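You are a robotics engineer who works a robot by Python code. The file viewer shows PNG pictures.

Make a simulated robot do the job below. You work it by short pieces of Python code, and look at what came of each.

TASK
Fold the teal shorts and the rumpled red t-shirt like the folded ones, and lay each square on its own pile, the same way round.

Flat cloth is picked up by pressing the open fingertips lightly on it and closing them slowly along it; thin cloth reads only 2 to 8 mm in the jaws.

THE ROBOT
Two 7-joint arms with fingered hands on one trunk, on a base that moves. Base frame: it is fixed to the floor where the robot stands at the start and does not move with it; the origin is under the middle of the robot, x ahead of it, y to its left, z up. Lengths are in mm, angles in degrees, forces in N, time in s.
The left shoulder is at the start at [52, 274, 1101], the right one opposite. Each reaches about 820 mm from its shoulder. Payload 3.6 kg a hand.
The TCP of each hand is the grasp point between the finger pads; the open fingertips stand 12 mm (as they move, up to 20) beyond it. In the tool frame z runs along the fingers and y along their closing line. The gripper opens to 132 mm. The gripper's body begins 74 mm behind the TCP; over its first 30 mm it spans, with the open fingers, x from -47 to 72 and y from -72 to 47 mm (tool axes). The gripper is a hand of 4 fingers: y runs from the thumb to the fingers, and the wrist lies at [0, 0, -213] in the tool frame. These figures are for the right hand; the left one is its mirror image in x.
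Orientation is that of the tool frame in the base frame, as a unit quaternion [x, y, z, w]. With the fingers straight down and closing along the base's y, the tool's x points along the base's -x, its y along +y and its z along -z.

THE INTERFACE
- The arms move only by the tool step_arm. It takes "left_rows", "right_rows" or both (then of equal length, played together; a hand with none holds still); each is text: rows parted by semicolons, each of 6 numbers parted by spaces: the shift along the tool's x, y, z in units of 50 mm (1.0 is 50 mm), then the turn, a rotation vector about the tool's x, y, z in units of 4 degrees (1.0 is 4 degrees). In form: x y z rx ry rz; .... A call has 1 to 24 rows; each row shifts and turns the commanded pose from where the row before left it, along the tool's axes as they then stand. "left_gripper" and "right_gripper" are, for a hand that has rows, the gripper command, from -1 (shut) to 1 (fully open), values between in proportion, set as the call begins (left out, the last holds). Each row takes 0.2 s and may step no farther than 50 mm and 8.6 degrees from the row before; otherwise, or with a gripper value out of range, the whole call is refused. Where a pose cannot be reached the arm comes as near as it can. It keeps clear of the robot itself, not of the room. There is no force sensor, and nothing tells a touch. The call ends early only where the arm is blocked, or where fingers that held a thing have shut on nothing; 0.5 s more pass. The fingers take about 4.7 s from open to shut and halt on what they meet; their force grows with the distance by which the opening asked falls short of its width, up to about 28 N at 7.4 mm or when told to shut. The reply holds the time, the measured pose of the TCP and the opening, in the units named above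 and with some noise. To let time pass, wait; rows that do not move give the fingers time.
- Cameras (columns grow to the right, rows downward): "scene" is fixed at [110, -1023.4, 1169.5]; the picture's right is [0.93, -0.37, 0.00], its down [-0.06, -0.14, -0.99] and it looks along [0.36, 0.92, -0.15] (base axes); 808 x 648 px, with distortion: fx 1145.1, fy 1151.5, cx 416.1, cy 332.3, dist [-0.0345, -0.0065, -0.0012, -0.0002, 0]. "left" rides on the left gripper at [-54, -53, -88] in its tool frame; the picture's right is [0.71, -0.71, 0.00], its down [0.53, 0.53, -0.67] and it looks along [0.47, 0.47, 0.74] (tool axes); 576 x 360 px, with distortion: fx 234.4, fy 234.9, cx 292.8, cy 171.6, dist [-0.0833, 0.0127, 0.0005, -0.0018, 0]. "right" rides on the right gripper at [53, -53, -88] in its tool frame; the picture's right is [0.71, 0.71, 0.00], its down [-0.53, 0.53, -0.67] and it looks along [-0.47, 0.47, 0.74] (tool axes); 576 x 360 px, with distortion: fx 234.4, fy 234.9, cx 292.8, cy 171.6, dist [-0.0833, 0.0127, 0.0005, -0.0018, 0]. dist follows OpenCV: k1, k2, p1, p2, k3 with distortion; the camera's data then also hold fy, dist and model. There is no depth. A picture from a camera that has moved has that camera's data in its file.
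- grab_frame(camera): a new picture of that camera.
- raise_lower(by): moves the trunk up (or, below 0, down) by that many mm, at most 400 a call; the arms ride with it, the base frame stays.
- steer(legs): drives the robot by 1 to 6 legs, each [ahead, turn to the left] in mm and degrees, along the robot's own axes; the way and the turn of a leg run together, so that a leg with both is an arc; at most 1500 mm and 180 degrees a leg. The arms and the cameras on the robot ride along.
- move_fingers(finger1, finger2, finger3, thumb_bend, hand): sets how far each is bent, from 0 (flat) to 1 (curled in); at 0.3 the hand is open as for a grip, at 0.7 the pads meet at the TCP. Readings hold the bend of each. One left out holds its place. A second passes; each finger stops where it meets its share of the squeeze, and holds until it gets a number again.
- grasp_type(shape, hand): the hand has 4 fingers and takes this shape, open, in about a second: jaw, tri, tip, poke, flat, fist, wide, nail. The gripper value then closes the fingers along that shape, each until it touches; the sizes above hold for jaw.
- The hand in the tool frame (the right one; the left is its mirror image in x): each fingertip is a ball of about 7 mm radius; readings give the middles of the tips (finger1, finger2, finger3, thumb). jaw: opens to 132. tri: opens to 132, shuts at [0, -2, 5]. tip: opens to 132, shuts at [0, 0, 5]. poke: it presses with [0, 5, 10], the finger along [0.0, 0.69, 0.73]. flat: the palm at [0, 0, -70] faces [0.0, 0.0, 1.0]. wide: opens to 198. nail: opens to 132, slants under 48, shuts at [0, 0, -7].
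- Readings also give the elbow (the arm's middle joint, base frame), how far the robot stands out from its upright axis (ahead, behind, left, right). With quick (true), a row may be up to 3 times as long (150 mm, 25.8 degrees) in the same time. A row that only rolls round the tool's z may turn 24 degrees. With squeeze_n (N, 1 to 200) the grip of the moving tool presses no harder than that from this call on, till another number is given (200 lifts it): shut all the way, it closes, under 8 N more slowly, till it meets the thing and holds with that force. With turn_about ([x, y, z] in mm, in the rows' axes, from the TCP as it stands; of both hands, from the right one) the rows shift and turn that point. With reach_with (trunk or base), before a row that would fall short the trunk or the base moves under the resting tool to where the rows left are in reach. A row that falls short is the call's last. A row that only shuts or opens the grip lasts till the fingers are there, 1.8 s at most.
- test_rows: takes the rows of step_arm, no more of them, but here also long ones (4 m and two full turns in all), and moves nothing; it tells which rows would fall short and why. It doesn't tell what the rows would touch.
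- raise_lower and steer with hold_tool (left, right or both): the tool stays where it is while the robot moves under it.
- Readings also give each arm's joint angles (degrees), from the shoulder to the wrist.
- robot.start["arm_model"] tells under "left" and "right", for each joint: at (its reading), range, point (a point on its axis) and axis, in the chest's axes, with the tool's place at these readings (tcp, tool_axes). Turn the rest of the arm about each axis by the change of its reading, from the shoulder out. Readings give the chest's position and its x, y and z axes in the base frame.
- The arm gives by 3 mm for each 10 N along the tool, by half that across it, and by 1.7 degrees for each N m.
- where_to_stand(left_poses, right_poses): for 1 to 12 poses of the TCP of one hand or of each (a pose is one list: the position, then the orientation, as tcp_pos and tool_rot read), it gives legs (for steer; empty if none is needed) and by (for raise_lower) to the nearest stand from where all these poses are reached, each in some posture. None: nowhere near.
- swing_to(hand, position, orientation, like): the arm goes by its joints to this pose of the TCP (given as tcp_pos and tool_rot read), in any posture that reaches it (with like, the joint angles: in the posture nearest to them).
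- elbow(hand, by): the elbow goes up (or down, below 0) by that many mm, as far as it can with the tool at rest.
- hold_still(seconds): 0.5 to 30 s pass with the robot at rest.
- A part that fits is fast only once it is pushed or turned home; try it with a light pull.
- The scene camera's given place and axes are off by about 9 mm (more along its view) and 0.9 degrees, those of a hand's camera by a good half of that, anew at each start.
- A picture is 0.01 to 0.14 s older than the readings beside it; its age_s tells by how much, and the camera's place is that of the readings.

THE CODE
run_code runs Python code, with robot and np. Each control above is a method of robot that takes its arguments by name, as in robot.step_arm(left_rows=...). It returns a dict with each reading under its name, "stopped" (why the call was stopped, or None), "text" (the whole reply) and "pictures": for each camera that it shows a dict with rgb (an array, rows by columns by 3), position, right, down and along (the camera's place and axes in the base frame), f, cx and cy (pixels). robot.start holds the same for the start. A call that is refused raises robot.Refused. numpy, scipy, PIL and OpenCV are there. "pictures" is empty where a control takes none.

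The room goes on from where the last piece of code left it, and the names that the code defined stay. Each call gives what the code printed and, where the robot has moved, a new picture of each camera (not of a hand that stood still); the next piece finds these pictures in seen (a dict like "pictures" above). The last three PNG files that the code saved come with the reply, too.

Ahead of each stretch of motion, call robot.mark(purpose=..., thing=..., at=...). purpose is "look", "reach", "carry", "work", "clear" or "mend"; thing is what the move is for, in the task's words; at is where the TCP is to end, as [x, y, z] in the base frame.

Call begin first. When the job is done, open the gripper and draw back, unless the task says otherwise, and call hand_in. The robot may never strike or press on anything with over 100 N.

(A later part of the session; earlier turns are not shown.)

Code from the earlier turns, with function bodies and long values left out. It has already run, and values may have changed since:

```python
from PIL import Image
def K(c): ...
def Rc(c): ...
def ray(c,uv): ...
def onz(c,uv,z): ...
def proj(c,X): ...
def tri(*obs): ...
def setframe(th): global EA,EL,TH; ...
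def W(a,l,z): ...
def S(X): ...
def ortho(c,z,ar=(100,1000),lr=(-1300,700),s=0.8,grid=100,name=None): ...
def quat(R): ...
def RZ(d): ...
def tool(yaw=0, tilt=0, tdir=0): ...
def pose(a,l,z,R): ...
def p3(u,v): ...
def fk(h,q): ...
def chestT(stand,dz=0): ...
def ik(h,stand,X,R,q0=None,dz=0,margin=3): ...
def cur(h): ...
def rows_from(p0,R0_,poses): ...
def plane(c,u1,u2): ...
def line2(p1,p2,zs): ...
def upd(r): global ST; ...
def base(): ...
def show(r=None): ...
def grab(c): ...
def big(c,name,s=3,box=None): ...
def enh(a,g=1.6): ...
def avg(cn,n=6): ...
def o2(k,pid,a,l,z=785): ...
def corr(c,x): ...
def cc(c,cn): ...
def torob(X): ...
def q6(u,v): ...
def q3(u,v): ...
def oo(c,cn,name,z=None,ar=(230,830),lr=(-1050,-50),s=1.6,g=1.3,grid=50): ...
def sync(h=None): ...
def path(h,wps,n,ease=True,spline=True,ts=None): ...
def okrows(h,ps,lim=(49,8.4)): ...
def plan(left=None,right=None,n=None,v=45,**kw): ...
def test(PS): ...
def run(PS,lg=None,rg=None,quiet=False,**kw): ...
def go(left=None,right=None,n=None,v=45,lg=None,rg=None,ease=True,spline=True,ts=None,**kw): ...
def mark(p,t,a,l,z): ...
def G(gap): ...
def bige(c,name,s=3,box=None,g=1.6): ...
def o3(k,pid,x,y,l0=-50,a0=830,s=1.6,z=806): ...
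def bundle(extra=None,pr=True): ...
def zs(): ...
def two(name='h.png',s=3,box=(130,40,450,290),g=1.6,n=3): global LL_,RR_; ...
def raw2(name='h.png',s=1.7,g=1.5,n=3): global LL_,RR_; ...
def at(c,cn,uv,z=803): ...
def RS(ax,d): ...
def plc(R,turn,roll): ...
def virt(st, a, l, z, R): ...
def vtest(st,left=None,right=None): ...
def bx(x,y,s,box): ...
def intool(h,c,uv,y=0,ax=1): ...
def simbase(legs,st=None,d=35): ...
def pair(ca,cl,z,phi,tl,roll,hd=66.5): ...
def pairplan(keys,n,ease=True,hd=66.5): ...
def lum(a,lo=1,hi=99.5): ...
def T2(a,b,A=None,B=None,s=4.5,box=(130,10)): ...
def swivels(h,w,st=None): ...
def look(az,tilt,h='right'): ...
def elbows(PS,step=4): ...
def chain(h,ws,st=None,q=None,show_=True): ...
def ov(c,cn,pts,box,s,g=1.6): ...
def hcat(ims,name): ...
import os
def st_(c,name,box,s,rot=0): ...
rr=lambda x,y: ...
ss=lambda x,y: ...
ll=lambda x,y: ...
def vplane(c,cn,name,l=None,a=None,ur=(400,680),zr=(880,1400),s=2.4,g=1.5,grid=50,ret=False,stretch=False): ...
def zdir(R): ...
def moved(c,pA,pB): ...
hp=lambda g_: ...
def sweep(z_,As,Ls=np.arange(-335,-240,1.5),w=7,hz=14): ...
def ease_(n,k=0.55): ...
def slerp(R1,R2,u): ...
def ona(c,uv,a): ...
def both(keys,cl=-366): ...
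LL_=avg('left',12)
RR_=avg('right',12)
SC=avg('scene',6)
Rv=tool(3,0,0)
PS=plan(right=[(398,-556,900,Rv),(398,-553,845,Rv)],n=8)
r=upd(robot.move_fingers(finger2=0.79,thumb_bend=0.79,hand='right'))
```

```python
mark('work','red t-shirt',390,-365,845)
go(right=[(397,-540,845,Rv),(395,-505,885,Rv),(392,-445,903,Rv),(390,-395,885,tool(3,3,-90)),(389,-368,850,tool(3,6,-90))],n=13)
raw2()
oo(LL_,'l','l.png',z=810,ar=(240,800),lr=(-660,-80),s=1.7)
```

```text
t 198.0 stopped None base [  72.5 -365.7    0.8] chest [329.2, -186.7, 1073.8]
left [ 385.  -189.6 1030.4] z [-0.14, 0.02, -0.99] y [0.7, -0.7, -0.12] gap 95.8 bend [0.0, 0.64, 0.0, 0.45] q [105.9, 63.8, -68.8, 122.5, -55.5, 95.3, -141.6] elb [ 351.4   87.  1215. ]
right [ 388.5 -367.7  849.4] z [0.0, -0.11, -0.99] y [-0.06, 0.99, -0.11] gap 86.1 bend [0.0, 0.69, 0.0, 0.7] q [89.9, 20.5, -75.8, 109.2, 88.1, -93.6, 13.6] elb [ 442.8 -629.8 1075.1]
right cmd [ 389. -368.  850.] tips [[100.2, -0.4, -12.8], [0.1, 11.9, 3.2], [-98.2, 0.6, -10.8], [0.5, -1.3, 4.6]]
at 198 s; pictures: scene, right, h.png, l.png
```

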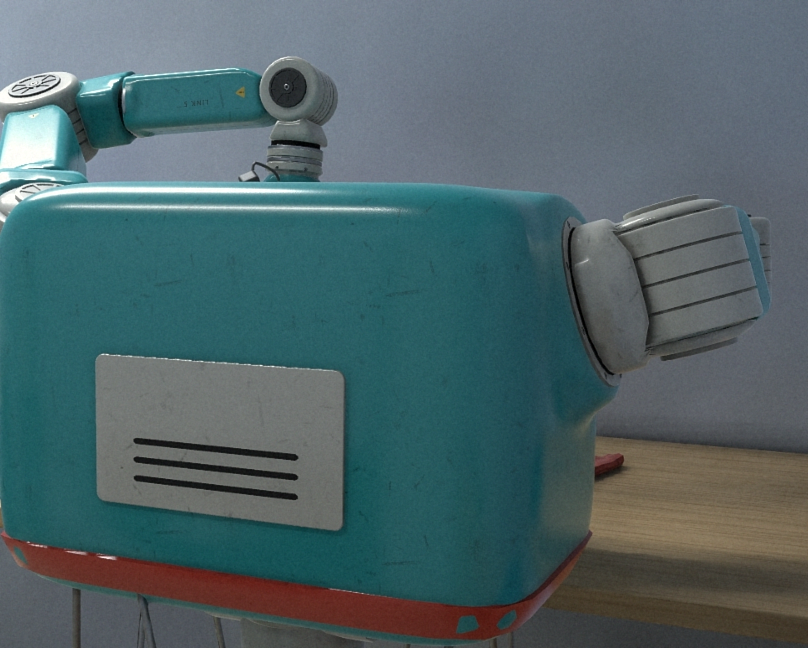

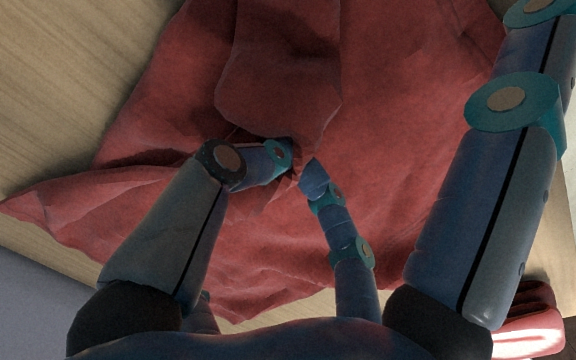

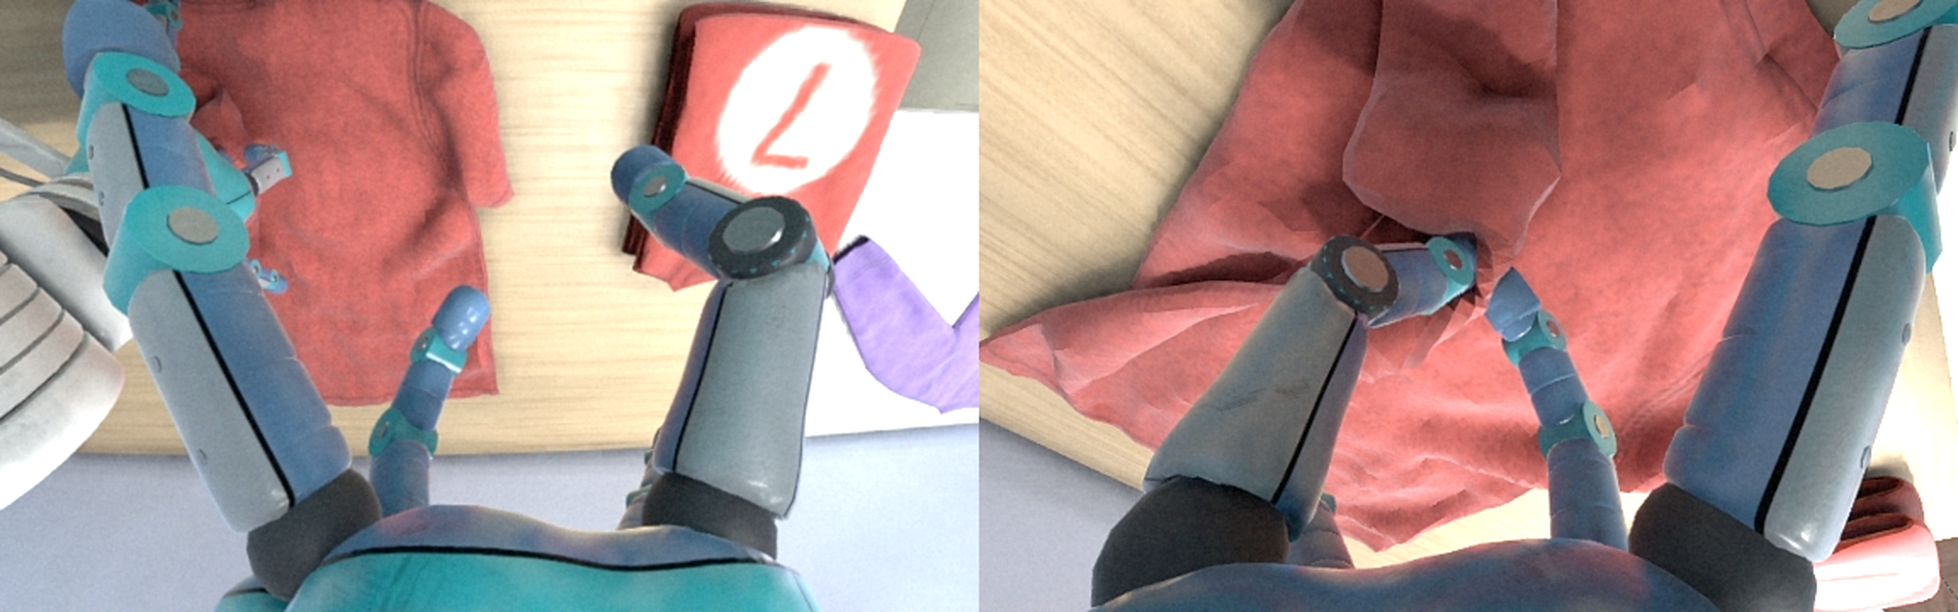

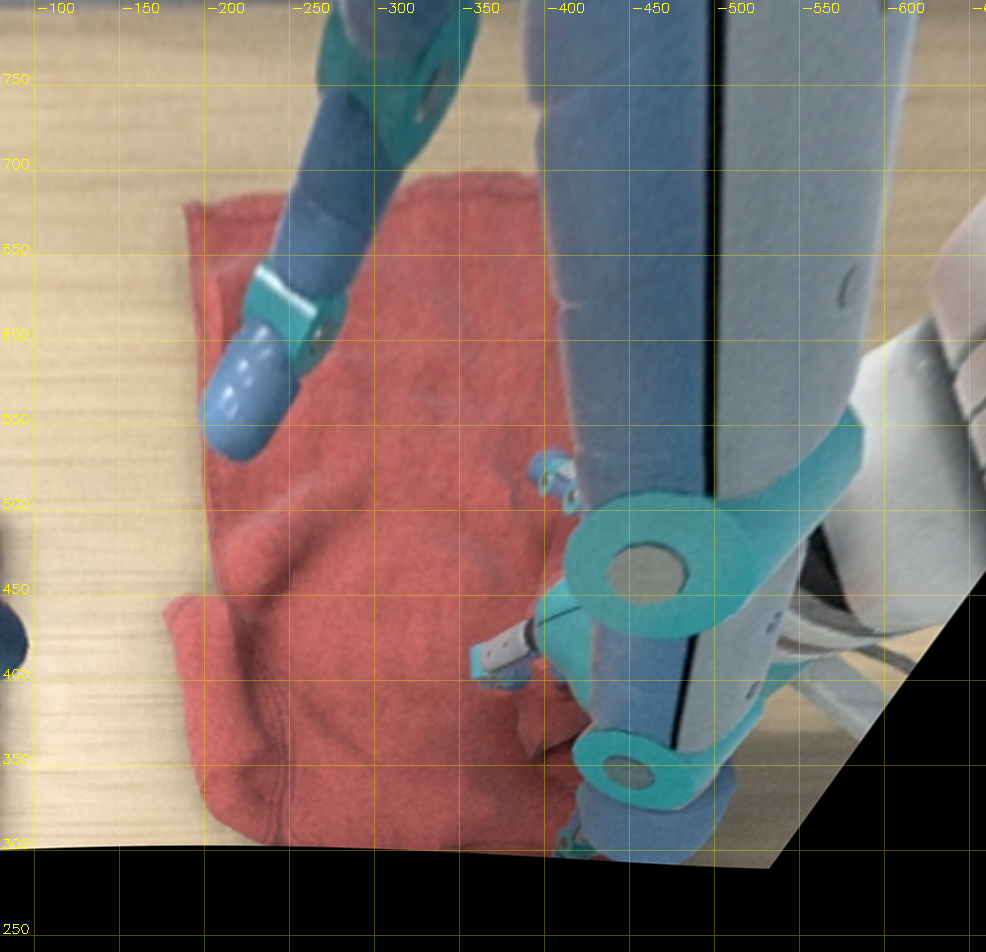

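```python
RR_=avg('right',10)
oo(RR_,'r','r.png',z=812,ar=(260,720),lr=(-560,-200),s=2.6,g=1.8)
bige(RR_,'l.png',4,(0,0,400,260),1.9)
print(S(cc(RR_,'r')['position']))
print([at(RR_,'r',uv,812).round() for uv in ((188,0),(150,55),(120,110),(93,165),(0,205))])
```

```text
[ 344.1 -410.7  935.9]
[array([ 386., -449.,  812.]), array([ 421., -449.,  812.]), array([ 465., -447.,  812.]), array([ 527., -443.,  812.]), array([ 668., -495.,  812.])]
at 198 s; pictures: r.png, l.png
```

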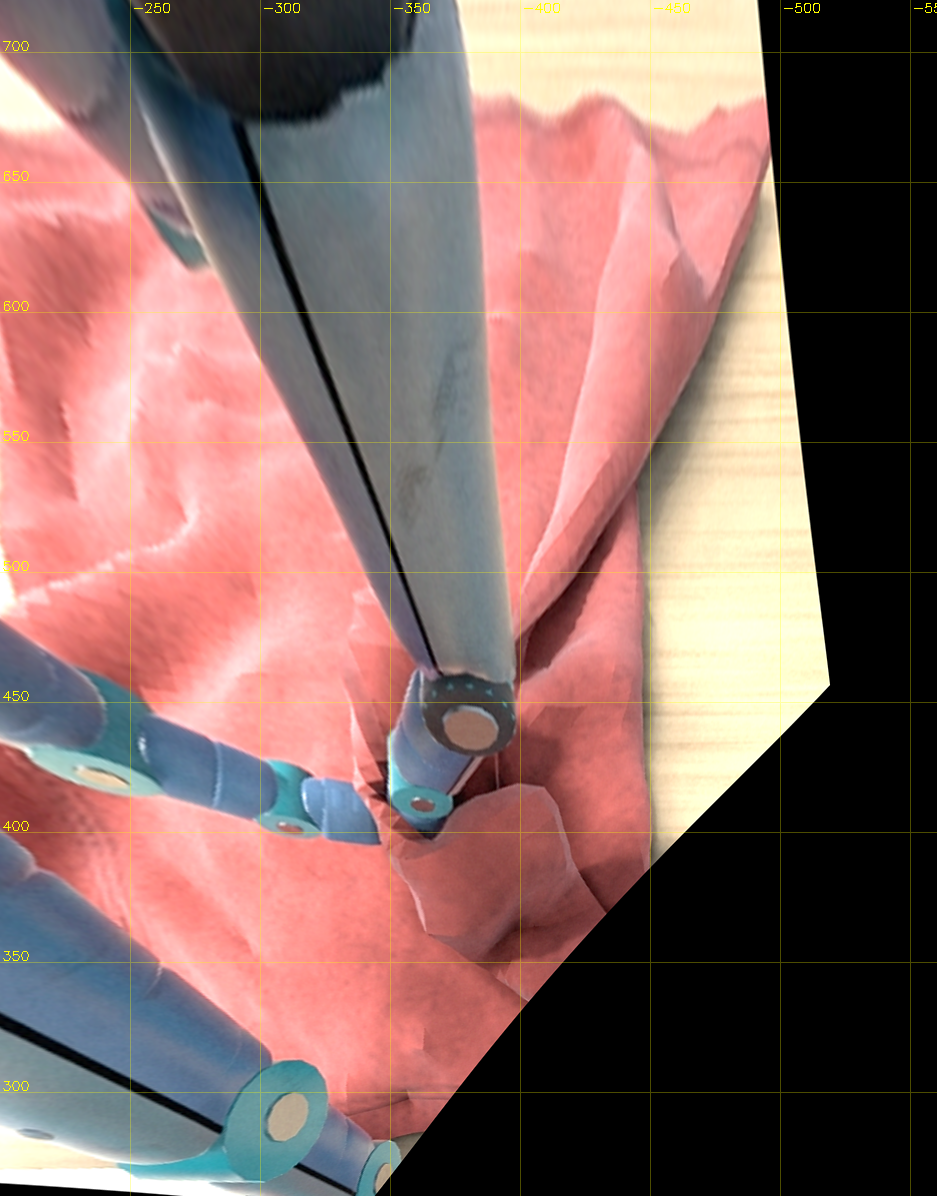

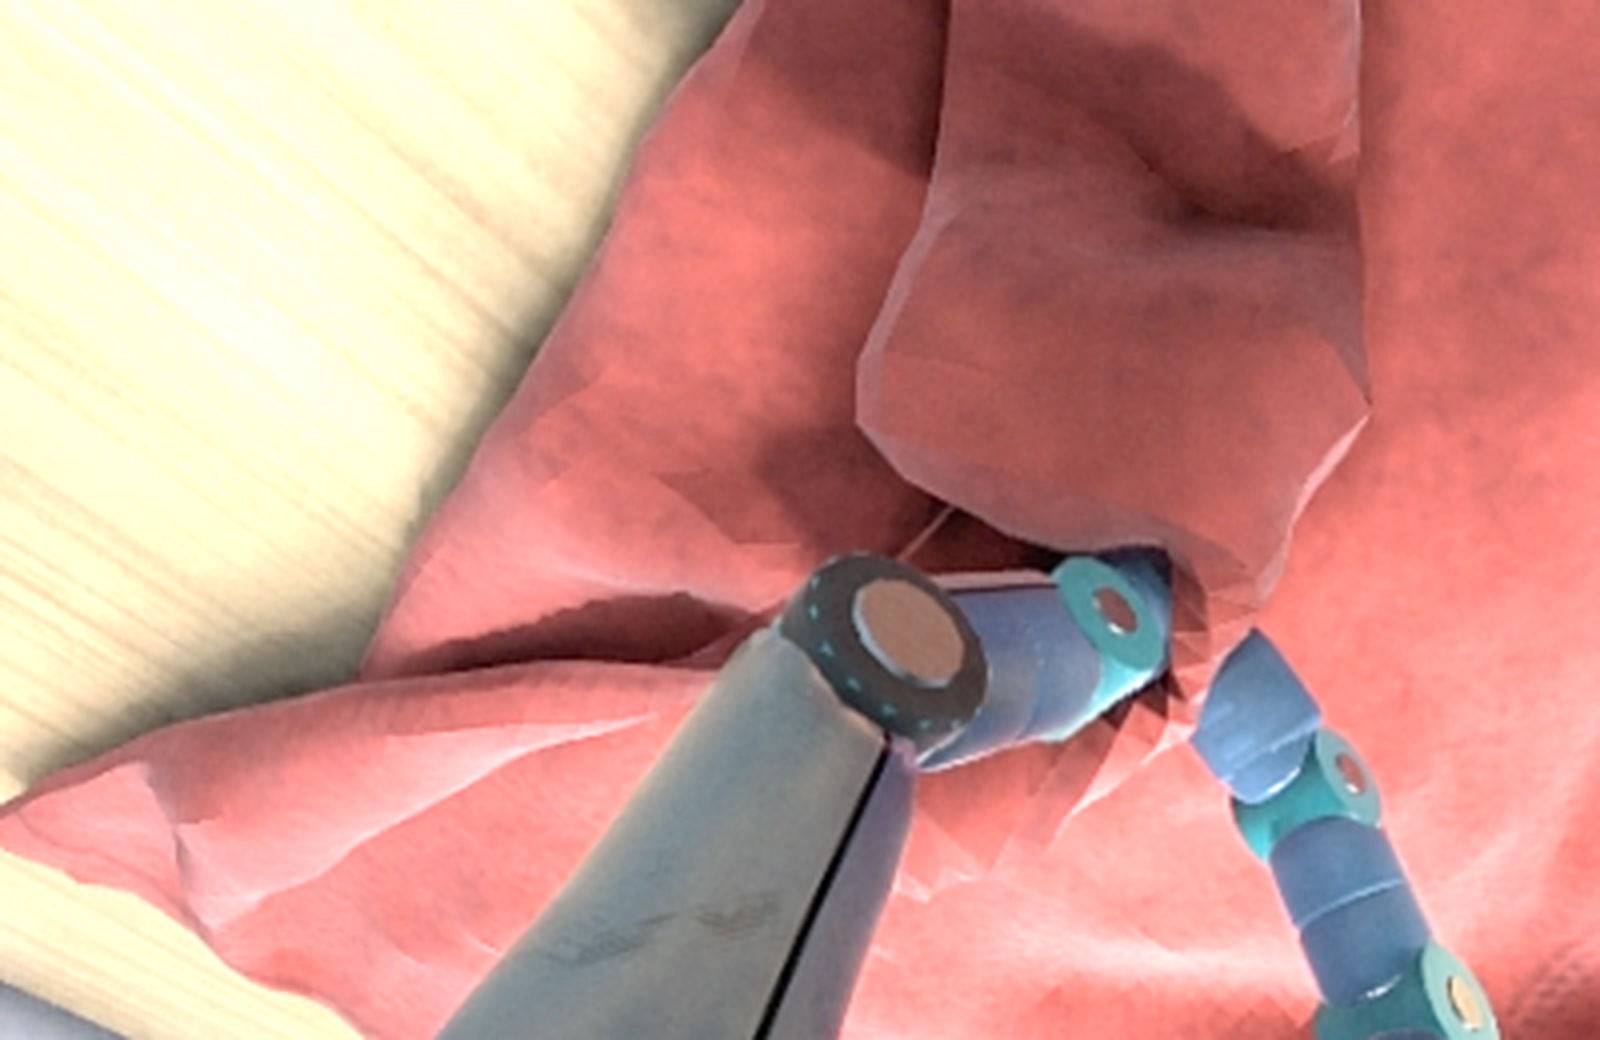

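```python
go(right=[(390,-354,830,tool(3,8,-90))],n=3,quiet=True)
upd(robot.move_fingers(finger2=0.45,thumb_bend=0.62,hand='right'))
mark('reach','red t-shirt',655,-490,812)
PS=plan(right=[(390,-322,834,tool(3,8,-90)),(395,-312,870,tool(3,5,-90)),(450,-400,950,tool(3,0,0)),(520,-490,965,tool(3,0,0))],n=14,ts=[.25,.42,.75,1])
r=test(PS)
if 'every row' in r['text']:
    run(PS);raw2(n=5)
    oo(RR_,'r','r.png',z=810,ar=(240,760),lr=(-600,-120),s=2);oo(LL_,'l','l.png',z=810,ar=(240,760),lr=(-600,-120),s=2)
    hcat([Image.open('l.png'),Image.open('r.png')],'o.png');os.remove('l.png');os.remove('r.png')
```

```text
14 every row is in reach
right fingertips at the last pose, as now bent (base frame): [[649.0, -29.0, 978.0], [677.0, 78.0, 960.0], [776.0, 124.0, 976.0], [728.0, 35.0, 960.0]]
t 203.5 stopped None base [  72.5 -365.7    0.8] chest [329.3, -186.7, 1073.3]
left [ 385.1 -189.6 1030.3] z [-0.14, 0.02, -0.99] y [0.7, -0.7, -0.12] gap 95.8 bend [0.0, 0.64, 0.0, 0.45] q [105.9, 63.8, -68.8, 122.5, -55.4, 95.3, -141.6] elb [ 351.4   87.  1215. ]
right [ 520.  -491.   964.5] z [-0.0, 0.0, -1.0] y [-0.06, 1.0, 0.0] gap 88.2 bend [0.0, 0.45, 0.0, 0.62] q [89.6, 45.5, -61.0, 100.9, 97.0, -100.7, -17.7] elb [ 421.  -757.7 1122.1]
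right cmd [ 520. -490.  965.] tips [[100.2, -0.4, -12.8], [-0.2, 48.2, 4.3], [-98.2, 0.6, -10.8], [-0.7, -19.8, 4.5]]
at 204 s; pictures: scene, right, h.png, o.png
```

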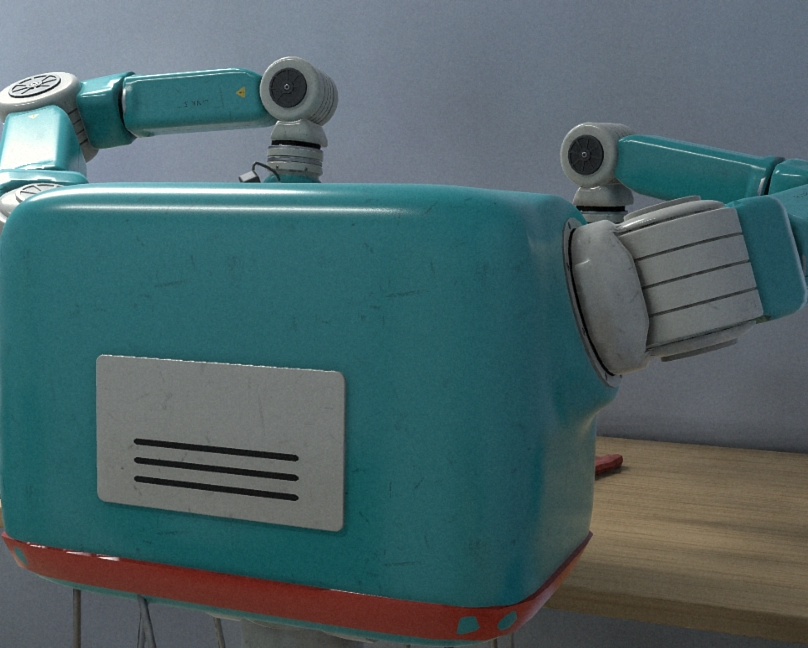

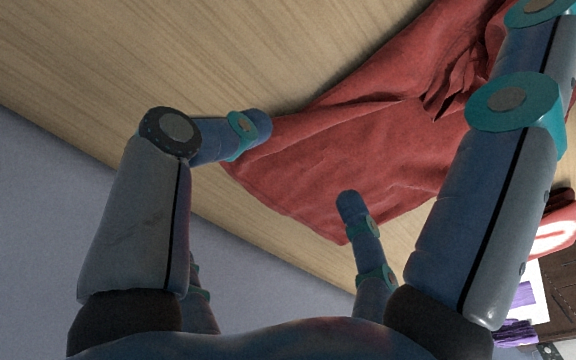

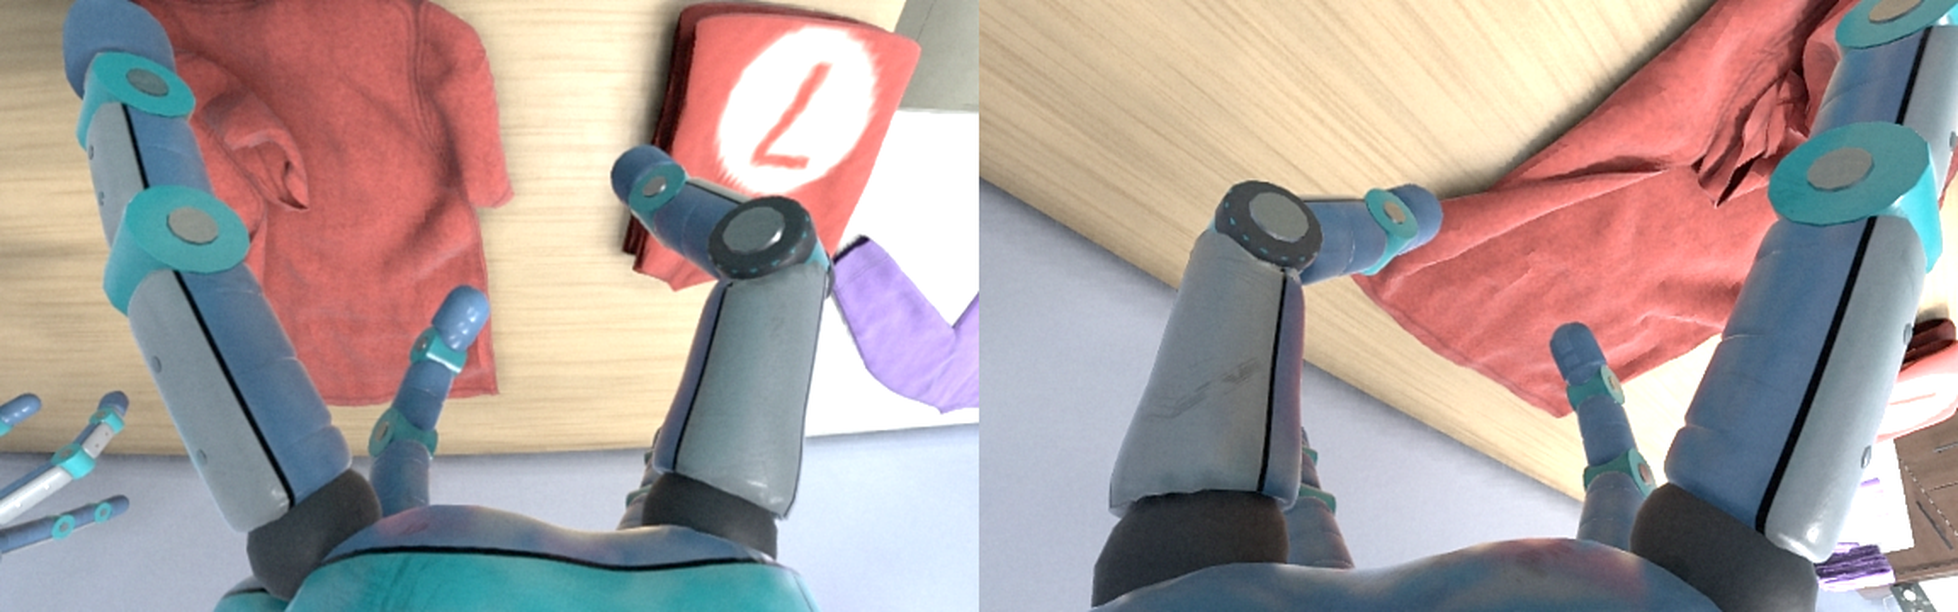

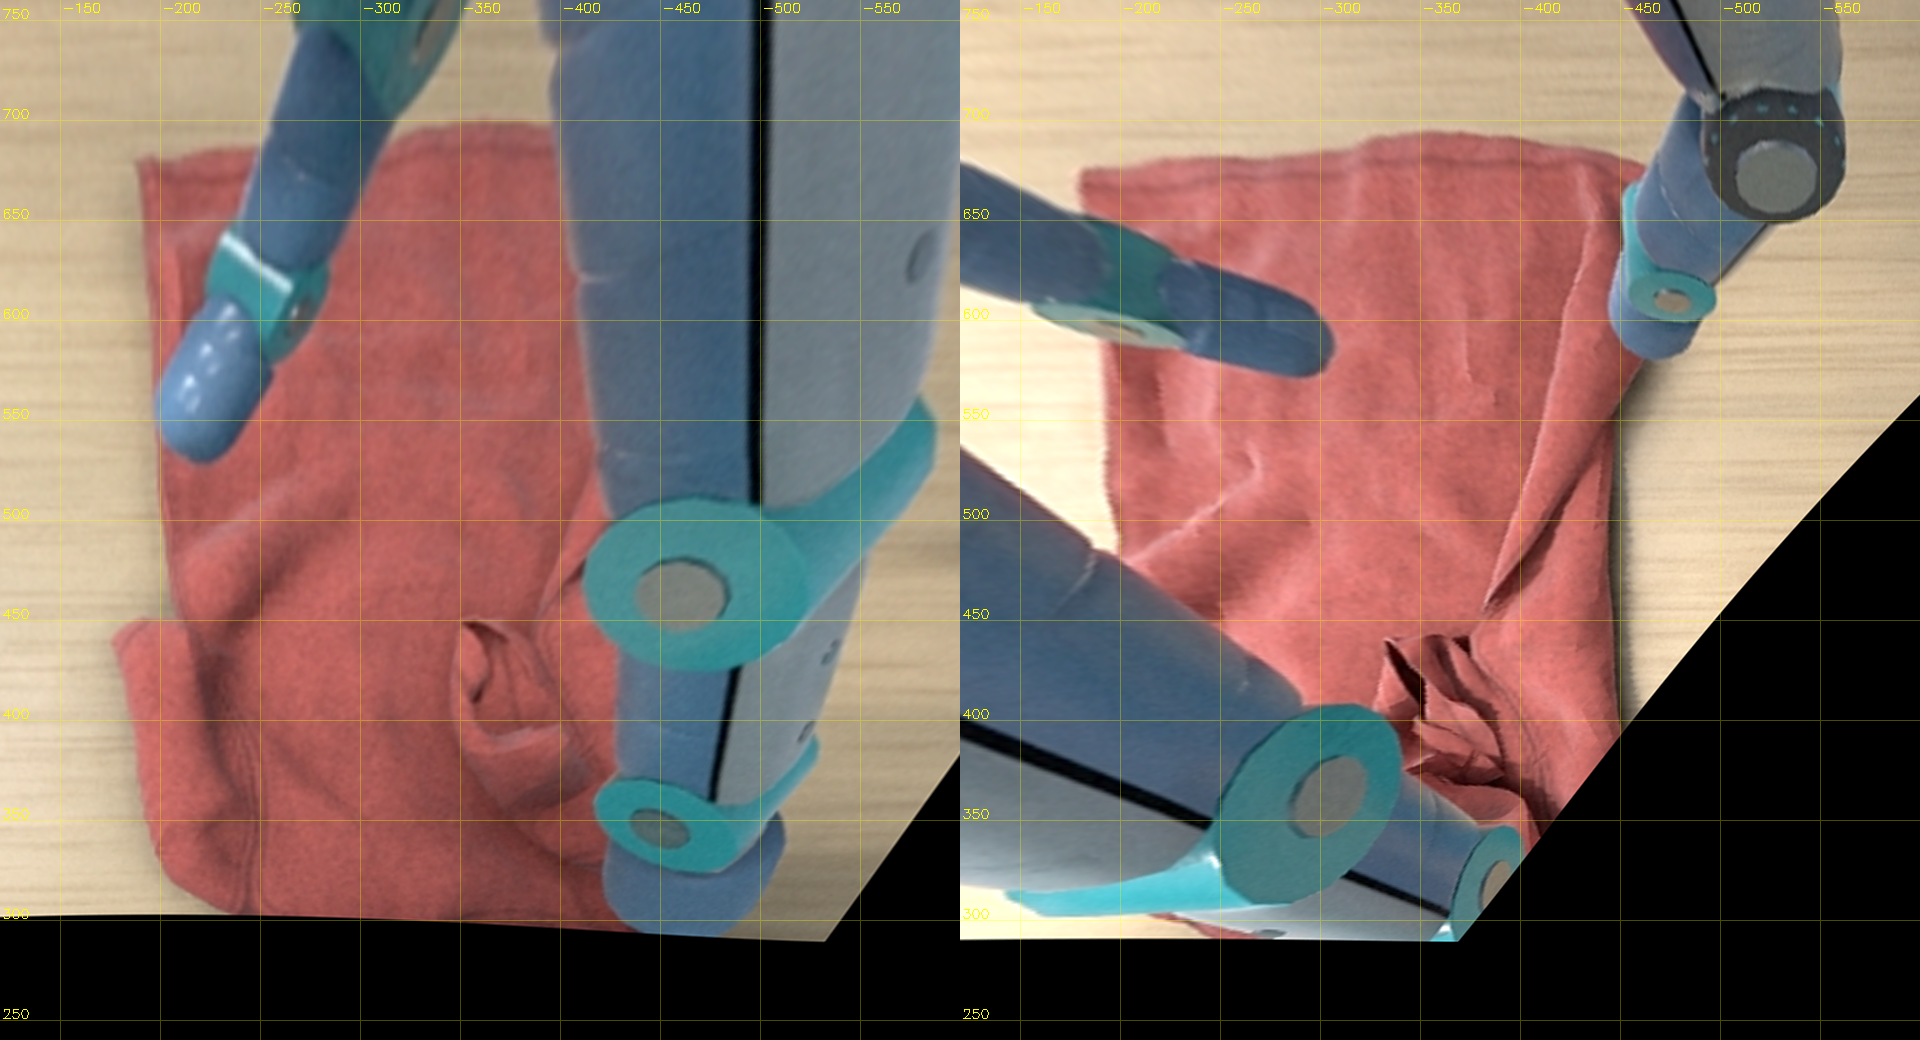

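```python
RvL=tool(-87,0,0)
PS=plan(left=[(405,-186,930,tool(-100,2,170)),(414,-184,850,RvL)],right=[(600,-488,920,Rv),(645,-484,860,Rv)],n=9)
r=test(PS);elbows(PS,9)
chain('left',[(414,-184,812,RvL),(410,-270,900,tool(-87,10,90)),(412,-352,840,tool(-87,26,90)),(412,-400,830,tool(-87,18,90))])
if 'every row' in r['text']:
    mark('reach','red t-shirt',414,-184,812)
    upd(robot.move_fingers(finger1=0.58,finger3=0.56,finger2=0.0,thumb_bend=0.0,hand='left'))
    run(PS);raw2(n=5)
    oo(RR_,'r','r.png',z=810,ar=(540,760),lr=(-560,-300),s=3.5);oo(LL_,'l','l.png',z=815,ar=(330,550),lr=(-330,-70),s=3.5)
    hcat([Image.open('l.png'),Image.open('r.png')],'o.png');os.remove('l.png');os.remove('r.png')
```

```text
9 every row is in reach
left fingertips at the last pose, as now bent (base frame): [[491.0, 116.0, 862.0], [427.0, 192.0, 845.0], [341.0, 242.0, 862.0], [385.0, 142.0, 845.0]]
right fingertips at the last pose, as now bent (base frame): [[729.0, 67.0, 873.0], [756.0, 175.0, 855.0], [856.0, 220.0, 871.0], [809.0, 131.0, 855.0]]
left 0 [ 86.  59. -81. 130. -91.  79. -89.] [ 376.   98. 1117.]
left 0 [ 86.  59. -81. 130. -91.  79. -89.] [ 376.   98. 1117.]
right 0 [ 86.  32. -70.  65.  86. -90. -42.] [ 442. -690. 1074.]
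right 0 [ 86.  32. -70.  65.  86. -90. -42.] [ 442. -690. 1074.]
   l [ 414 -184  812] err 0 [ 85.  57. -88. 129. -97.  74. -88.] elb [ 381.   92. 1106.] wr [ 414. -184. 1025.]
   l [ 410 -270  900] err 0 [101.  38. -82. 118. -80.  89. -79.] elb [ 424.  -22. 1161.] wr [ 410. -307. 1110.]
   l [ 412 -352  840] err 0 [103.  10. -90.  91. -80.  97. -78.] elb [ 426. -170. 1121.] wr [ 412. -445. 1031.]
   l [ 412 -400  830] err 0 [102.   6. -88.  86. -82.  92. -79.] elb [ 422. -187. 1110.] wr [ 412. -466. 1033.]
t 207.2 stopped None base [  72.5 -365.7    0.8] chest [329.3, -186.9, 1073.7]
left [ 413.7 -184.4  849.5] z [0.0, 0.0, -1.0] y [1.0, 0.05, 0.0] gap 88.1 bend [0.57, 0.0, 0.56, 0.0] q [92.0, 60.2, -88.2, 130.6, -89.9, 74.2, -89.3] elb [ 372.9   92.  1142.9]
right [ 644.4 -484.4  859.5] z [-0.0, -0.0, -1.0] y [-0.06, 1.0, -0.0] gap 88.2 bend [0.0, 0.45, 0.0, 0.62] q [85.7, 30.6, -68.9, 64.6, 85.6, -90.8, -42.2] elb [ 439.8 -690.  1072.1]
left cmd [ 414. -184.  850.] tips [[-28.1, 0.4, 5.4], [-0.3, 98.4, -11.5], [30.1, -0.5, 4.8], [0.1, -98.2, -11.9]]
right cmd [ 645. -484.  860.] tips [[100.2, -0.4, -12.8], [-0.2, 48.2, 4.3], [-98.2, 0.6, -10.8], [-0.7, -19.8, 4.5]]
at 207 s; pictures: scene, right, left, h.png, o.png
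```

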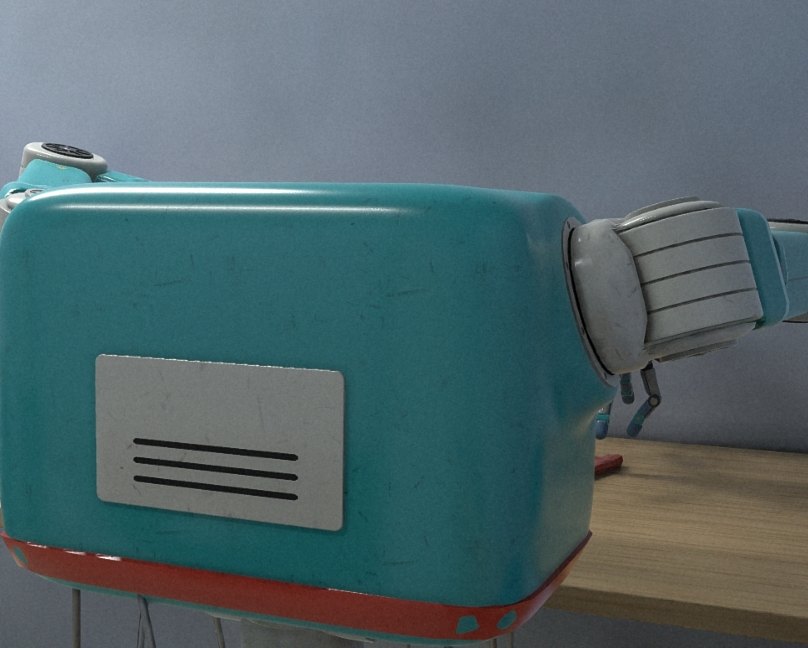

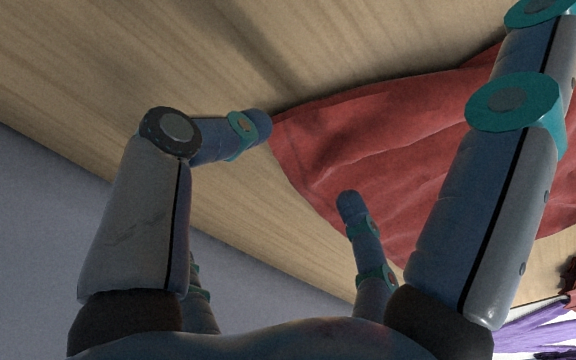

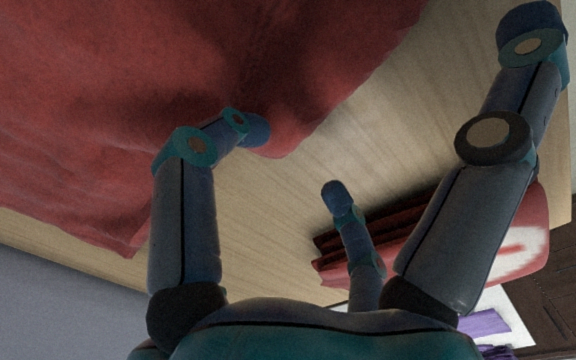

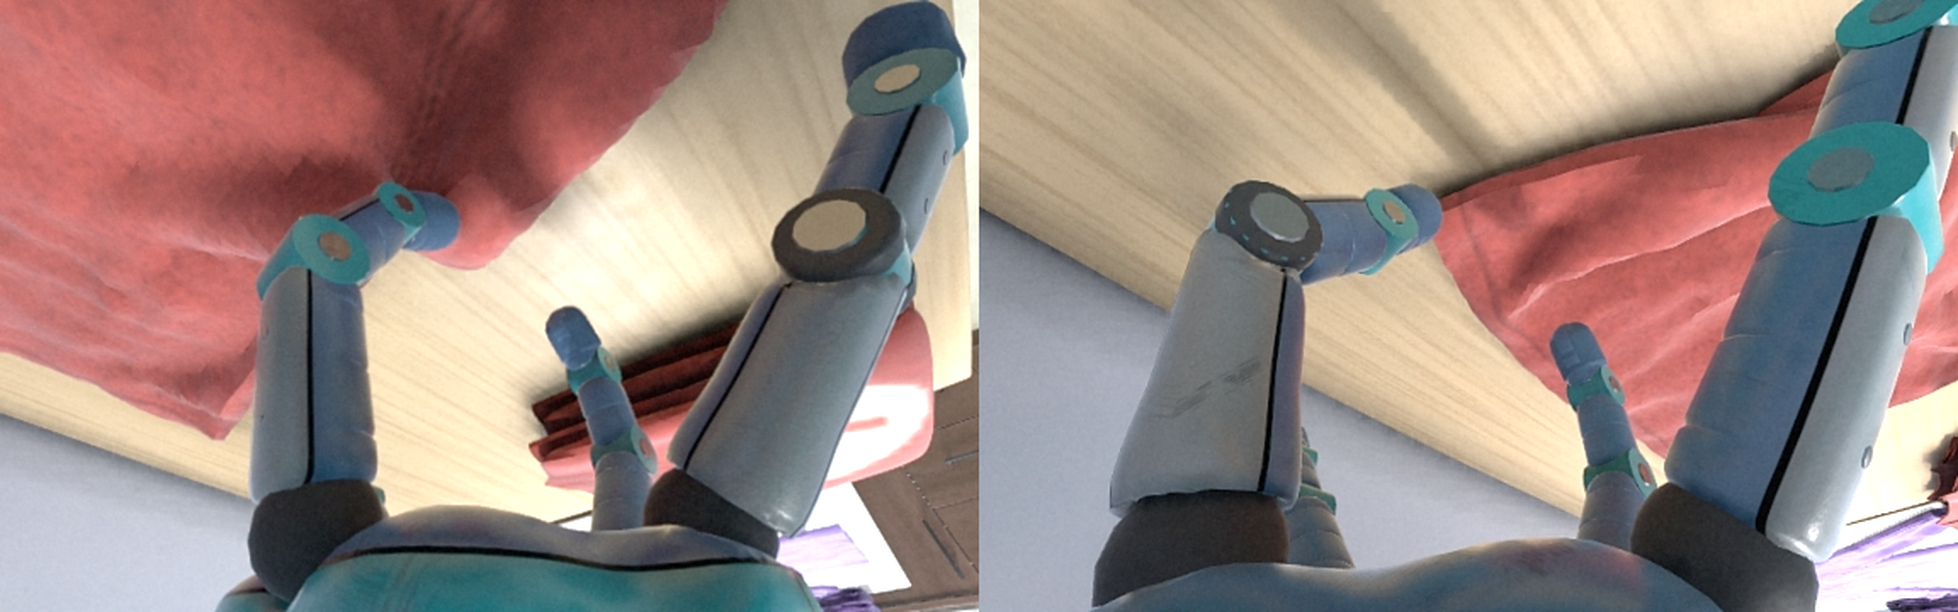

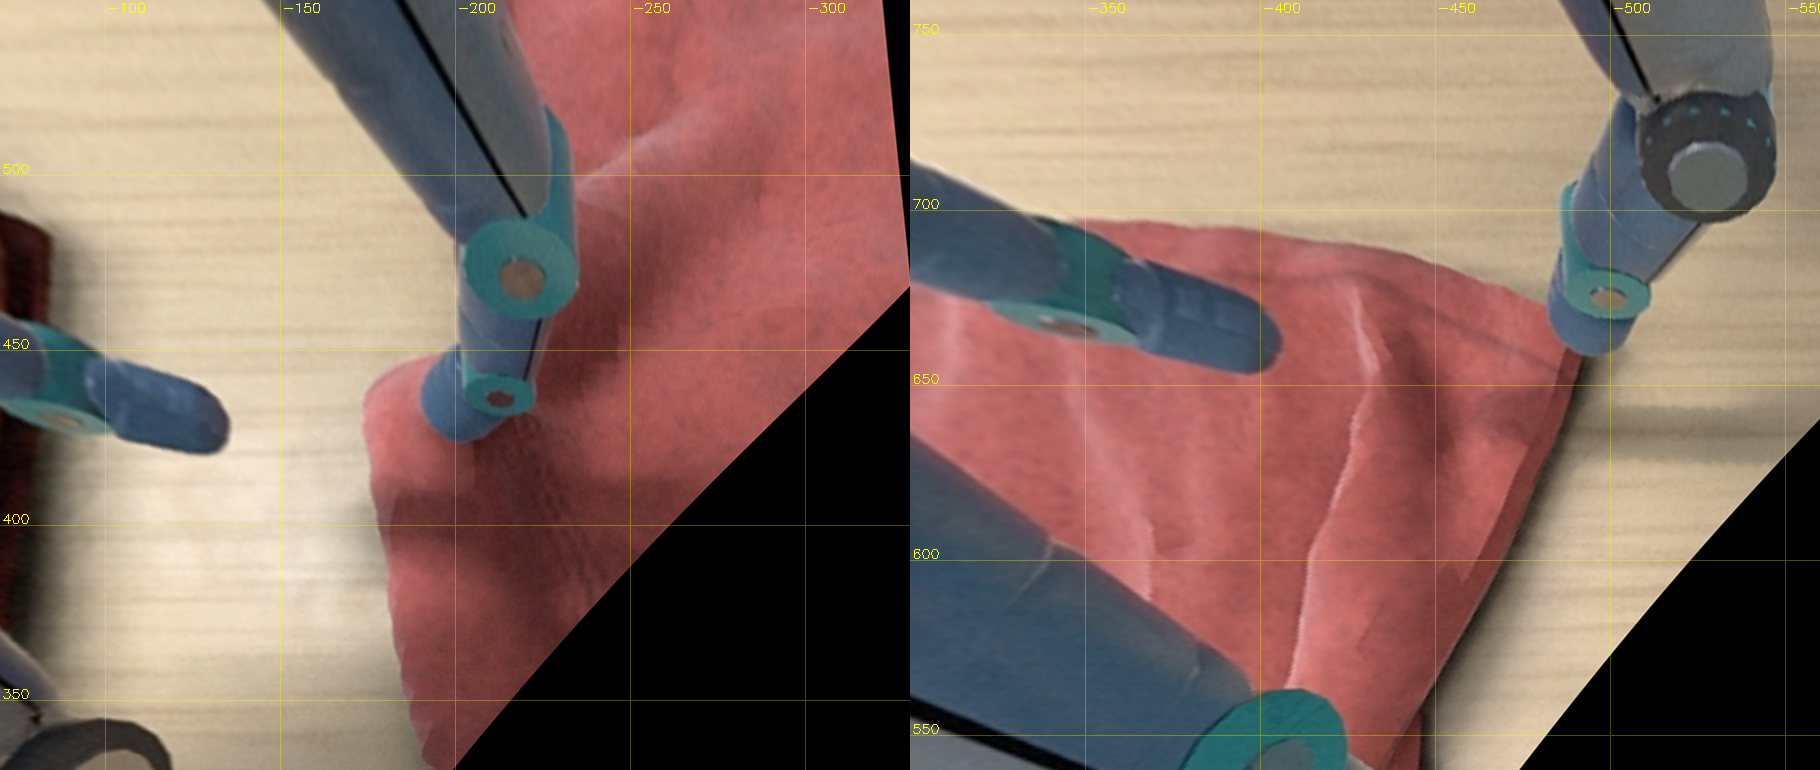

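```python
go(left=[(410,-182,812,RvL)],n=4,quiet=True)
r=upd(robot.move_fingers(finger1=0.64,finger3=0.64,hand='left'))
r=upd(robot.move_fingers(finger1=0.79,finger3=0.79,hand='left'));print(r['left_bend'],r['left_fingertips'])
LL_=avg('left',3);bige(LL_,'l.png',2.4,None,1.9)
```

```text
[0.72, 0.0, 0.71, 0.13] [[-6.2, -0.1, 1.2], [-0.3, 98.4, -11.5], [8.4, -0.4, 1.7], [-0.2, -100.5, -14.9]]
at 211 s; pictures: scene, left, l.png
```

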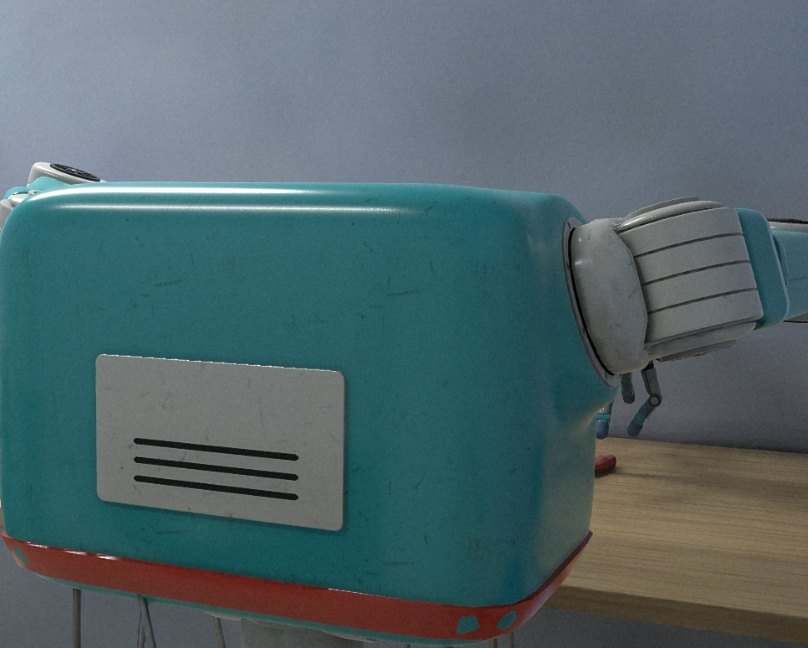

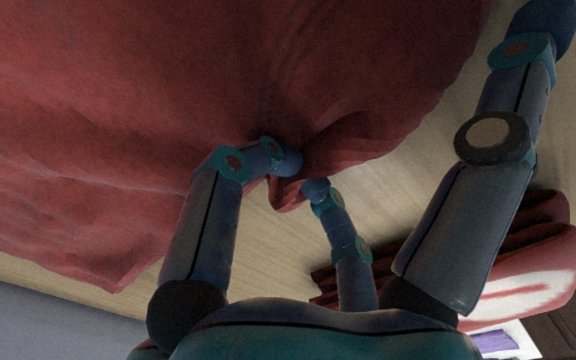

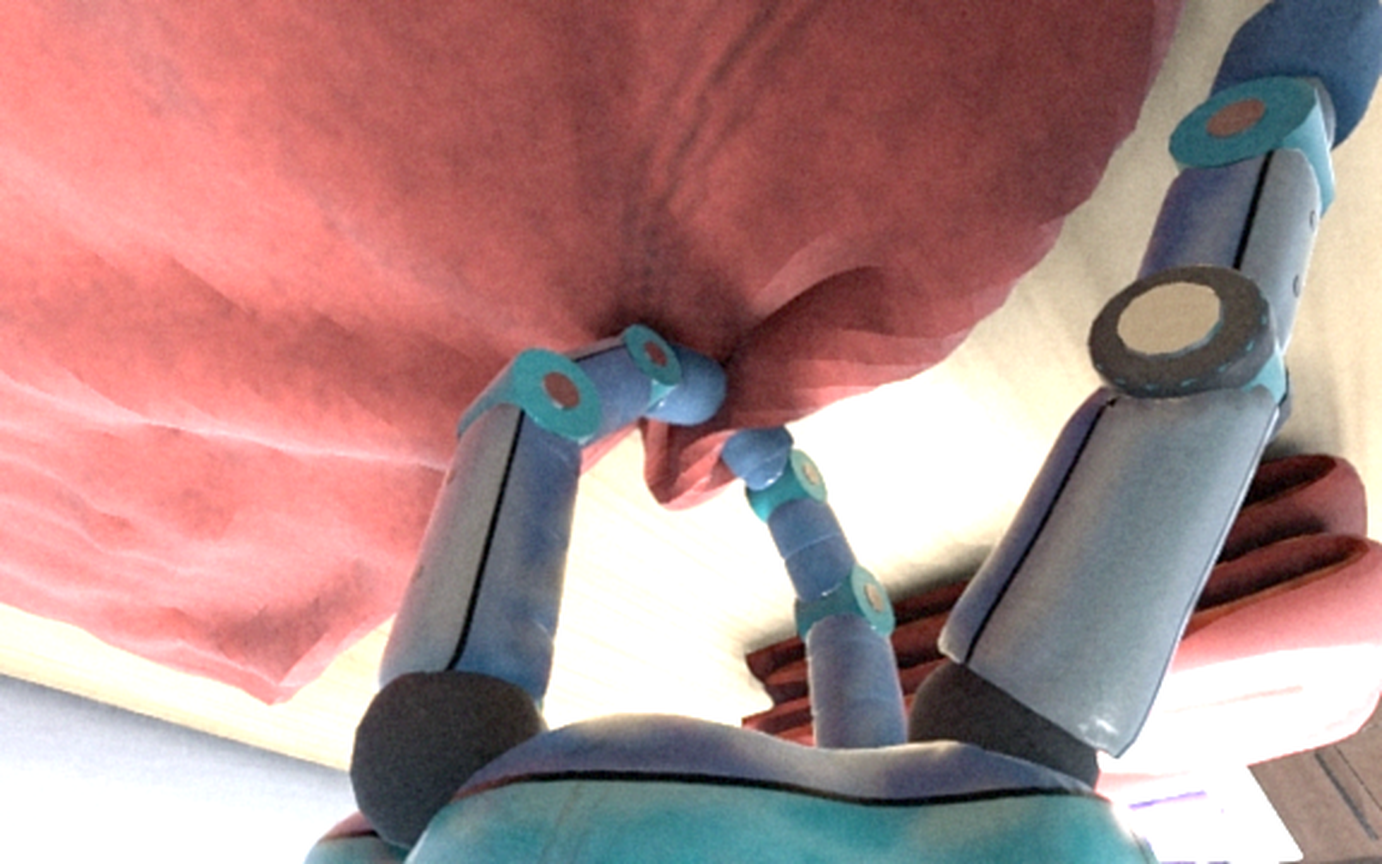

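```python
raw2(n=5)
oo(RR_,'r','r.png',z=810,ar=(480,760),lr=(-560,-140),s=2.3);oo(LL_,'l','l.png',z=810,ar=(280,560),lr=(-400,-70),s=2.3,g=1.7)
hcat([Image.open('l.png'),Image.open('r.png')],'o.png');os.remove('l.png');os.remove('r.png');os.remove('h.png')
```

```text
at 211 s; pictures: o.png
```

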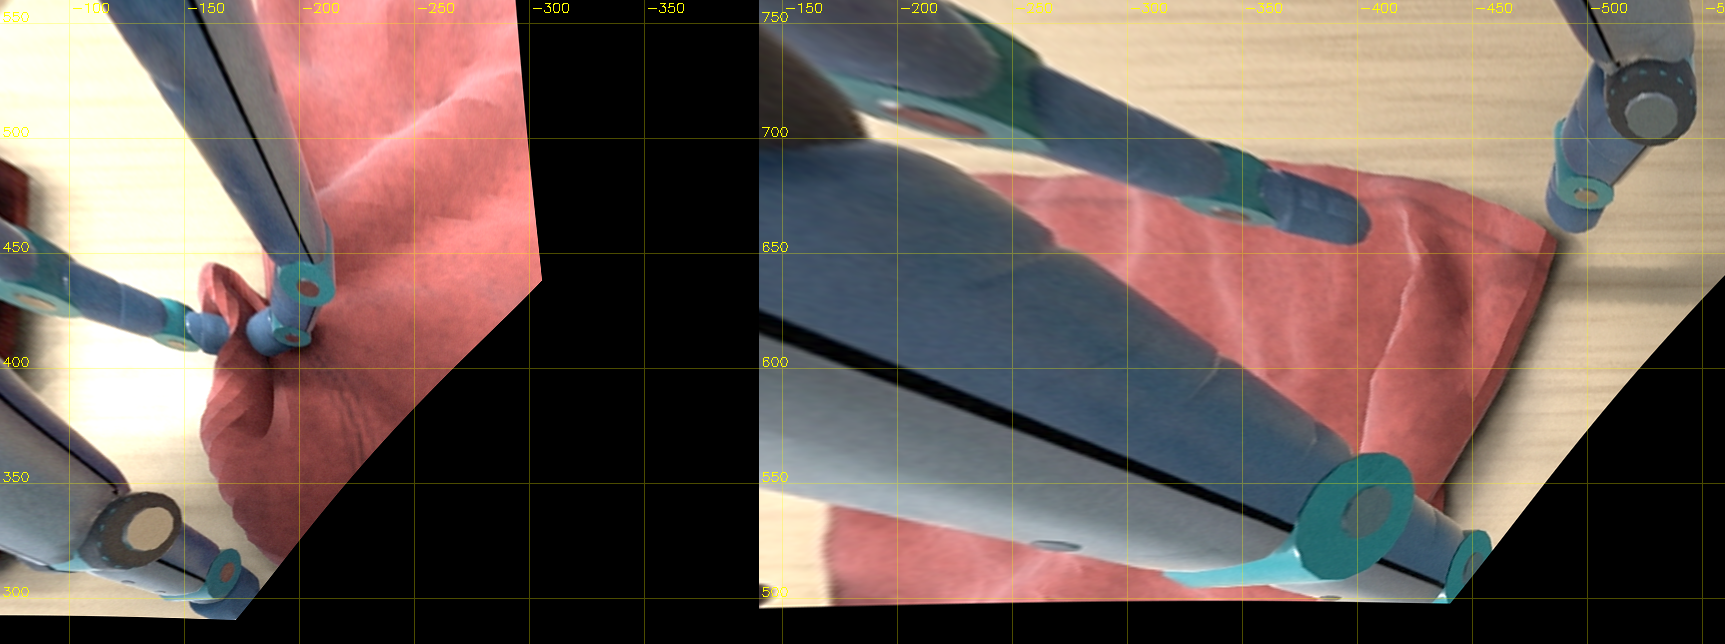

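```python
PS=plan(left=[(410,-184,842,RvL),(412,-212,875,tool(-87,4,90)),(414,-265,892,tool(-87,12,90)),(416,-310,878,tool(-87,20,90)),(417,-333,850,tool(-87,26,90))],n=12)
r=test(PS)
if 'every row' in r['text']:
    mark('work','red t-shirt',417,-333,850)
    run(PS);raw2(n=5)
    oo(RR_,'r','r.png',z=810,ar=(480,760),lr=(-560,-140),s=2.3);oo(LL_,'l','l.png',z=812,ar=(280,720),lr=(-480,-130),s=2.3,g=1.7)
    hcat([Image.open('l.png'),Image.open('r.png')],'o.png');os.remove('l.png');os.remove('r.png')
```

```text
12 every row is in reach
left fingertips at the last pose, as now bent (base frame): [[531.0, 76.0, 847.0], [594.0, 150.0, 863.0], [521.0, 84.0, 852.0], [467.0, -2.0, 862.0]]
t 213.4 stopped None base [  72.5 -365.7    0.8] chest [329.3, -186.7, 1074.3]
left [ 416.7 -333.3  850.4] z [0.0, 0.44, -0.9] y [1.0, 0.05, 0.03] gap 88.1 bend [0.72, 0.0, 0.71, 0.16] q [104.9, 14.6, -92.0, 95.8, -78.0, 95.0, -78.7] elb [ 427.2 -153.7 1140.9]
right [ 644.5 -484.4  859.6] z [-0.0, -0.0, -1.0] y [-0.06, 1.0, -0.0] gap 88.2 bend [0.0, 0.45, 0.0, 0.62] q [85.7, 30.6, -68.9, 64.6, 85.6, -90.8, -42.2] elb [ 439.8 -690.  1072.8]
left cmd [ 417. -333.  850.] tips [[-6.2, -0.1, 1.2], [-0.3, 98.4, -11.5], [7.9, -0.1, 3.6], [0.7, -102.1, -15.0]]
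at 214 s; pictures: scene, left, h.png, o.png
```

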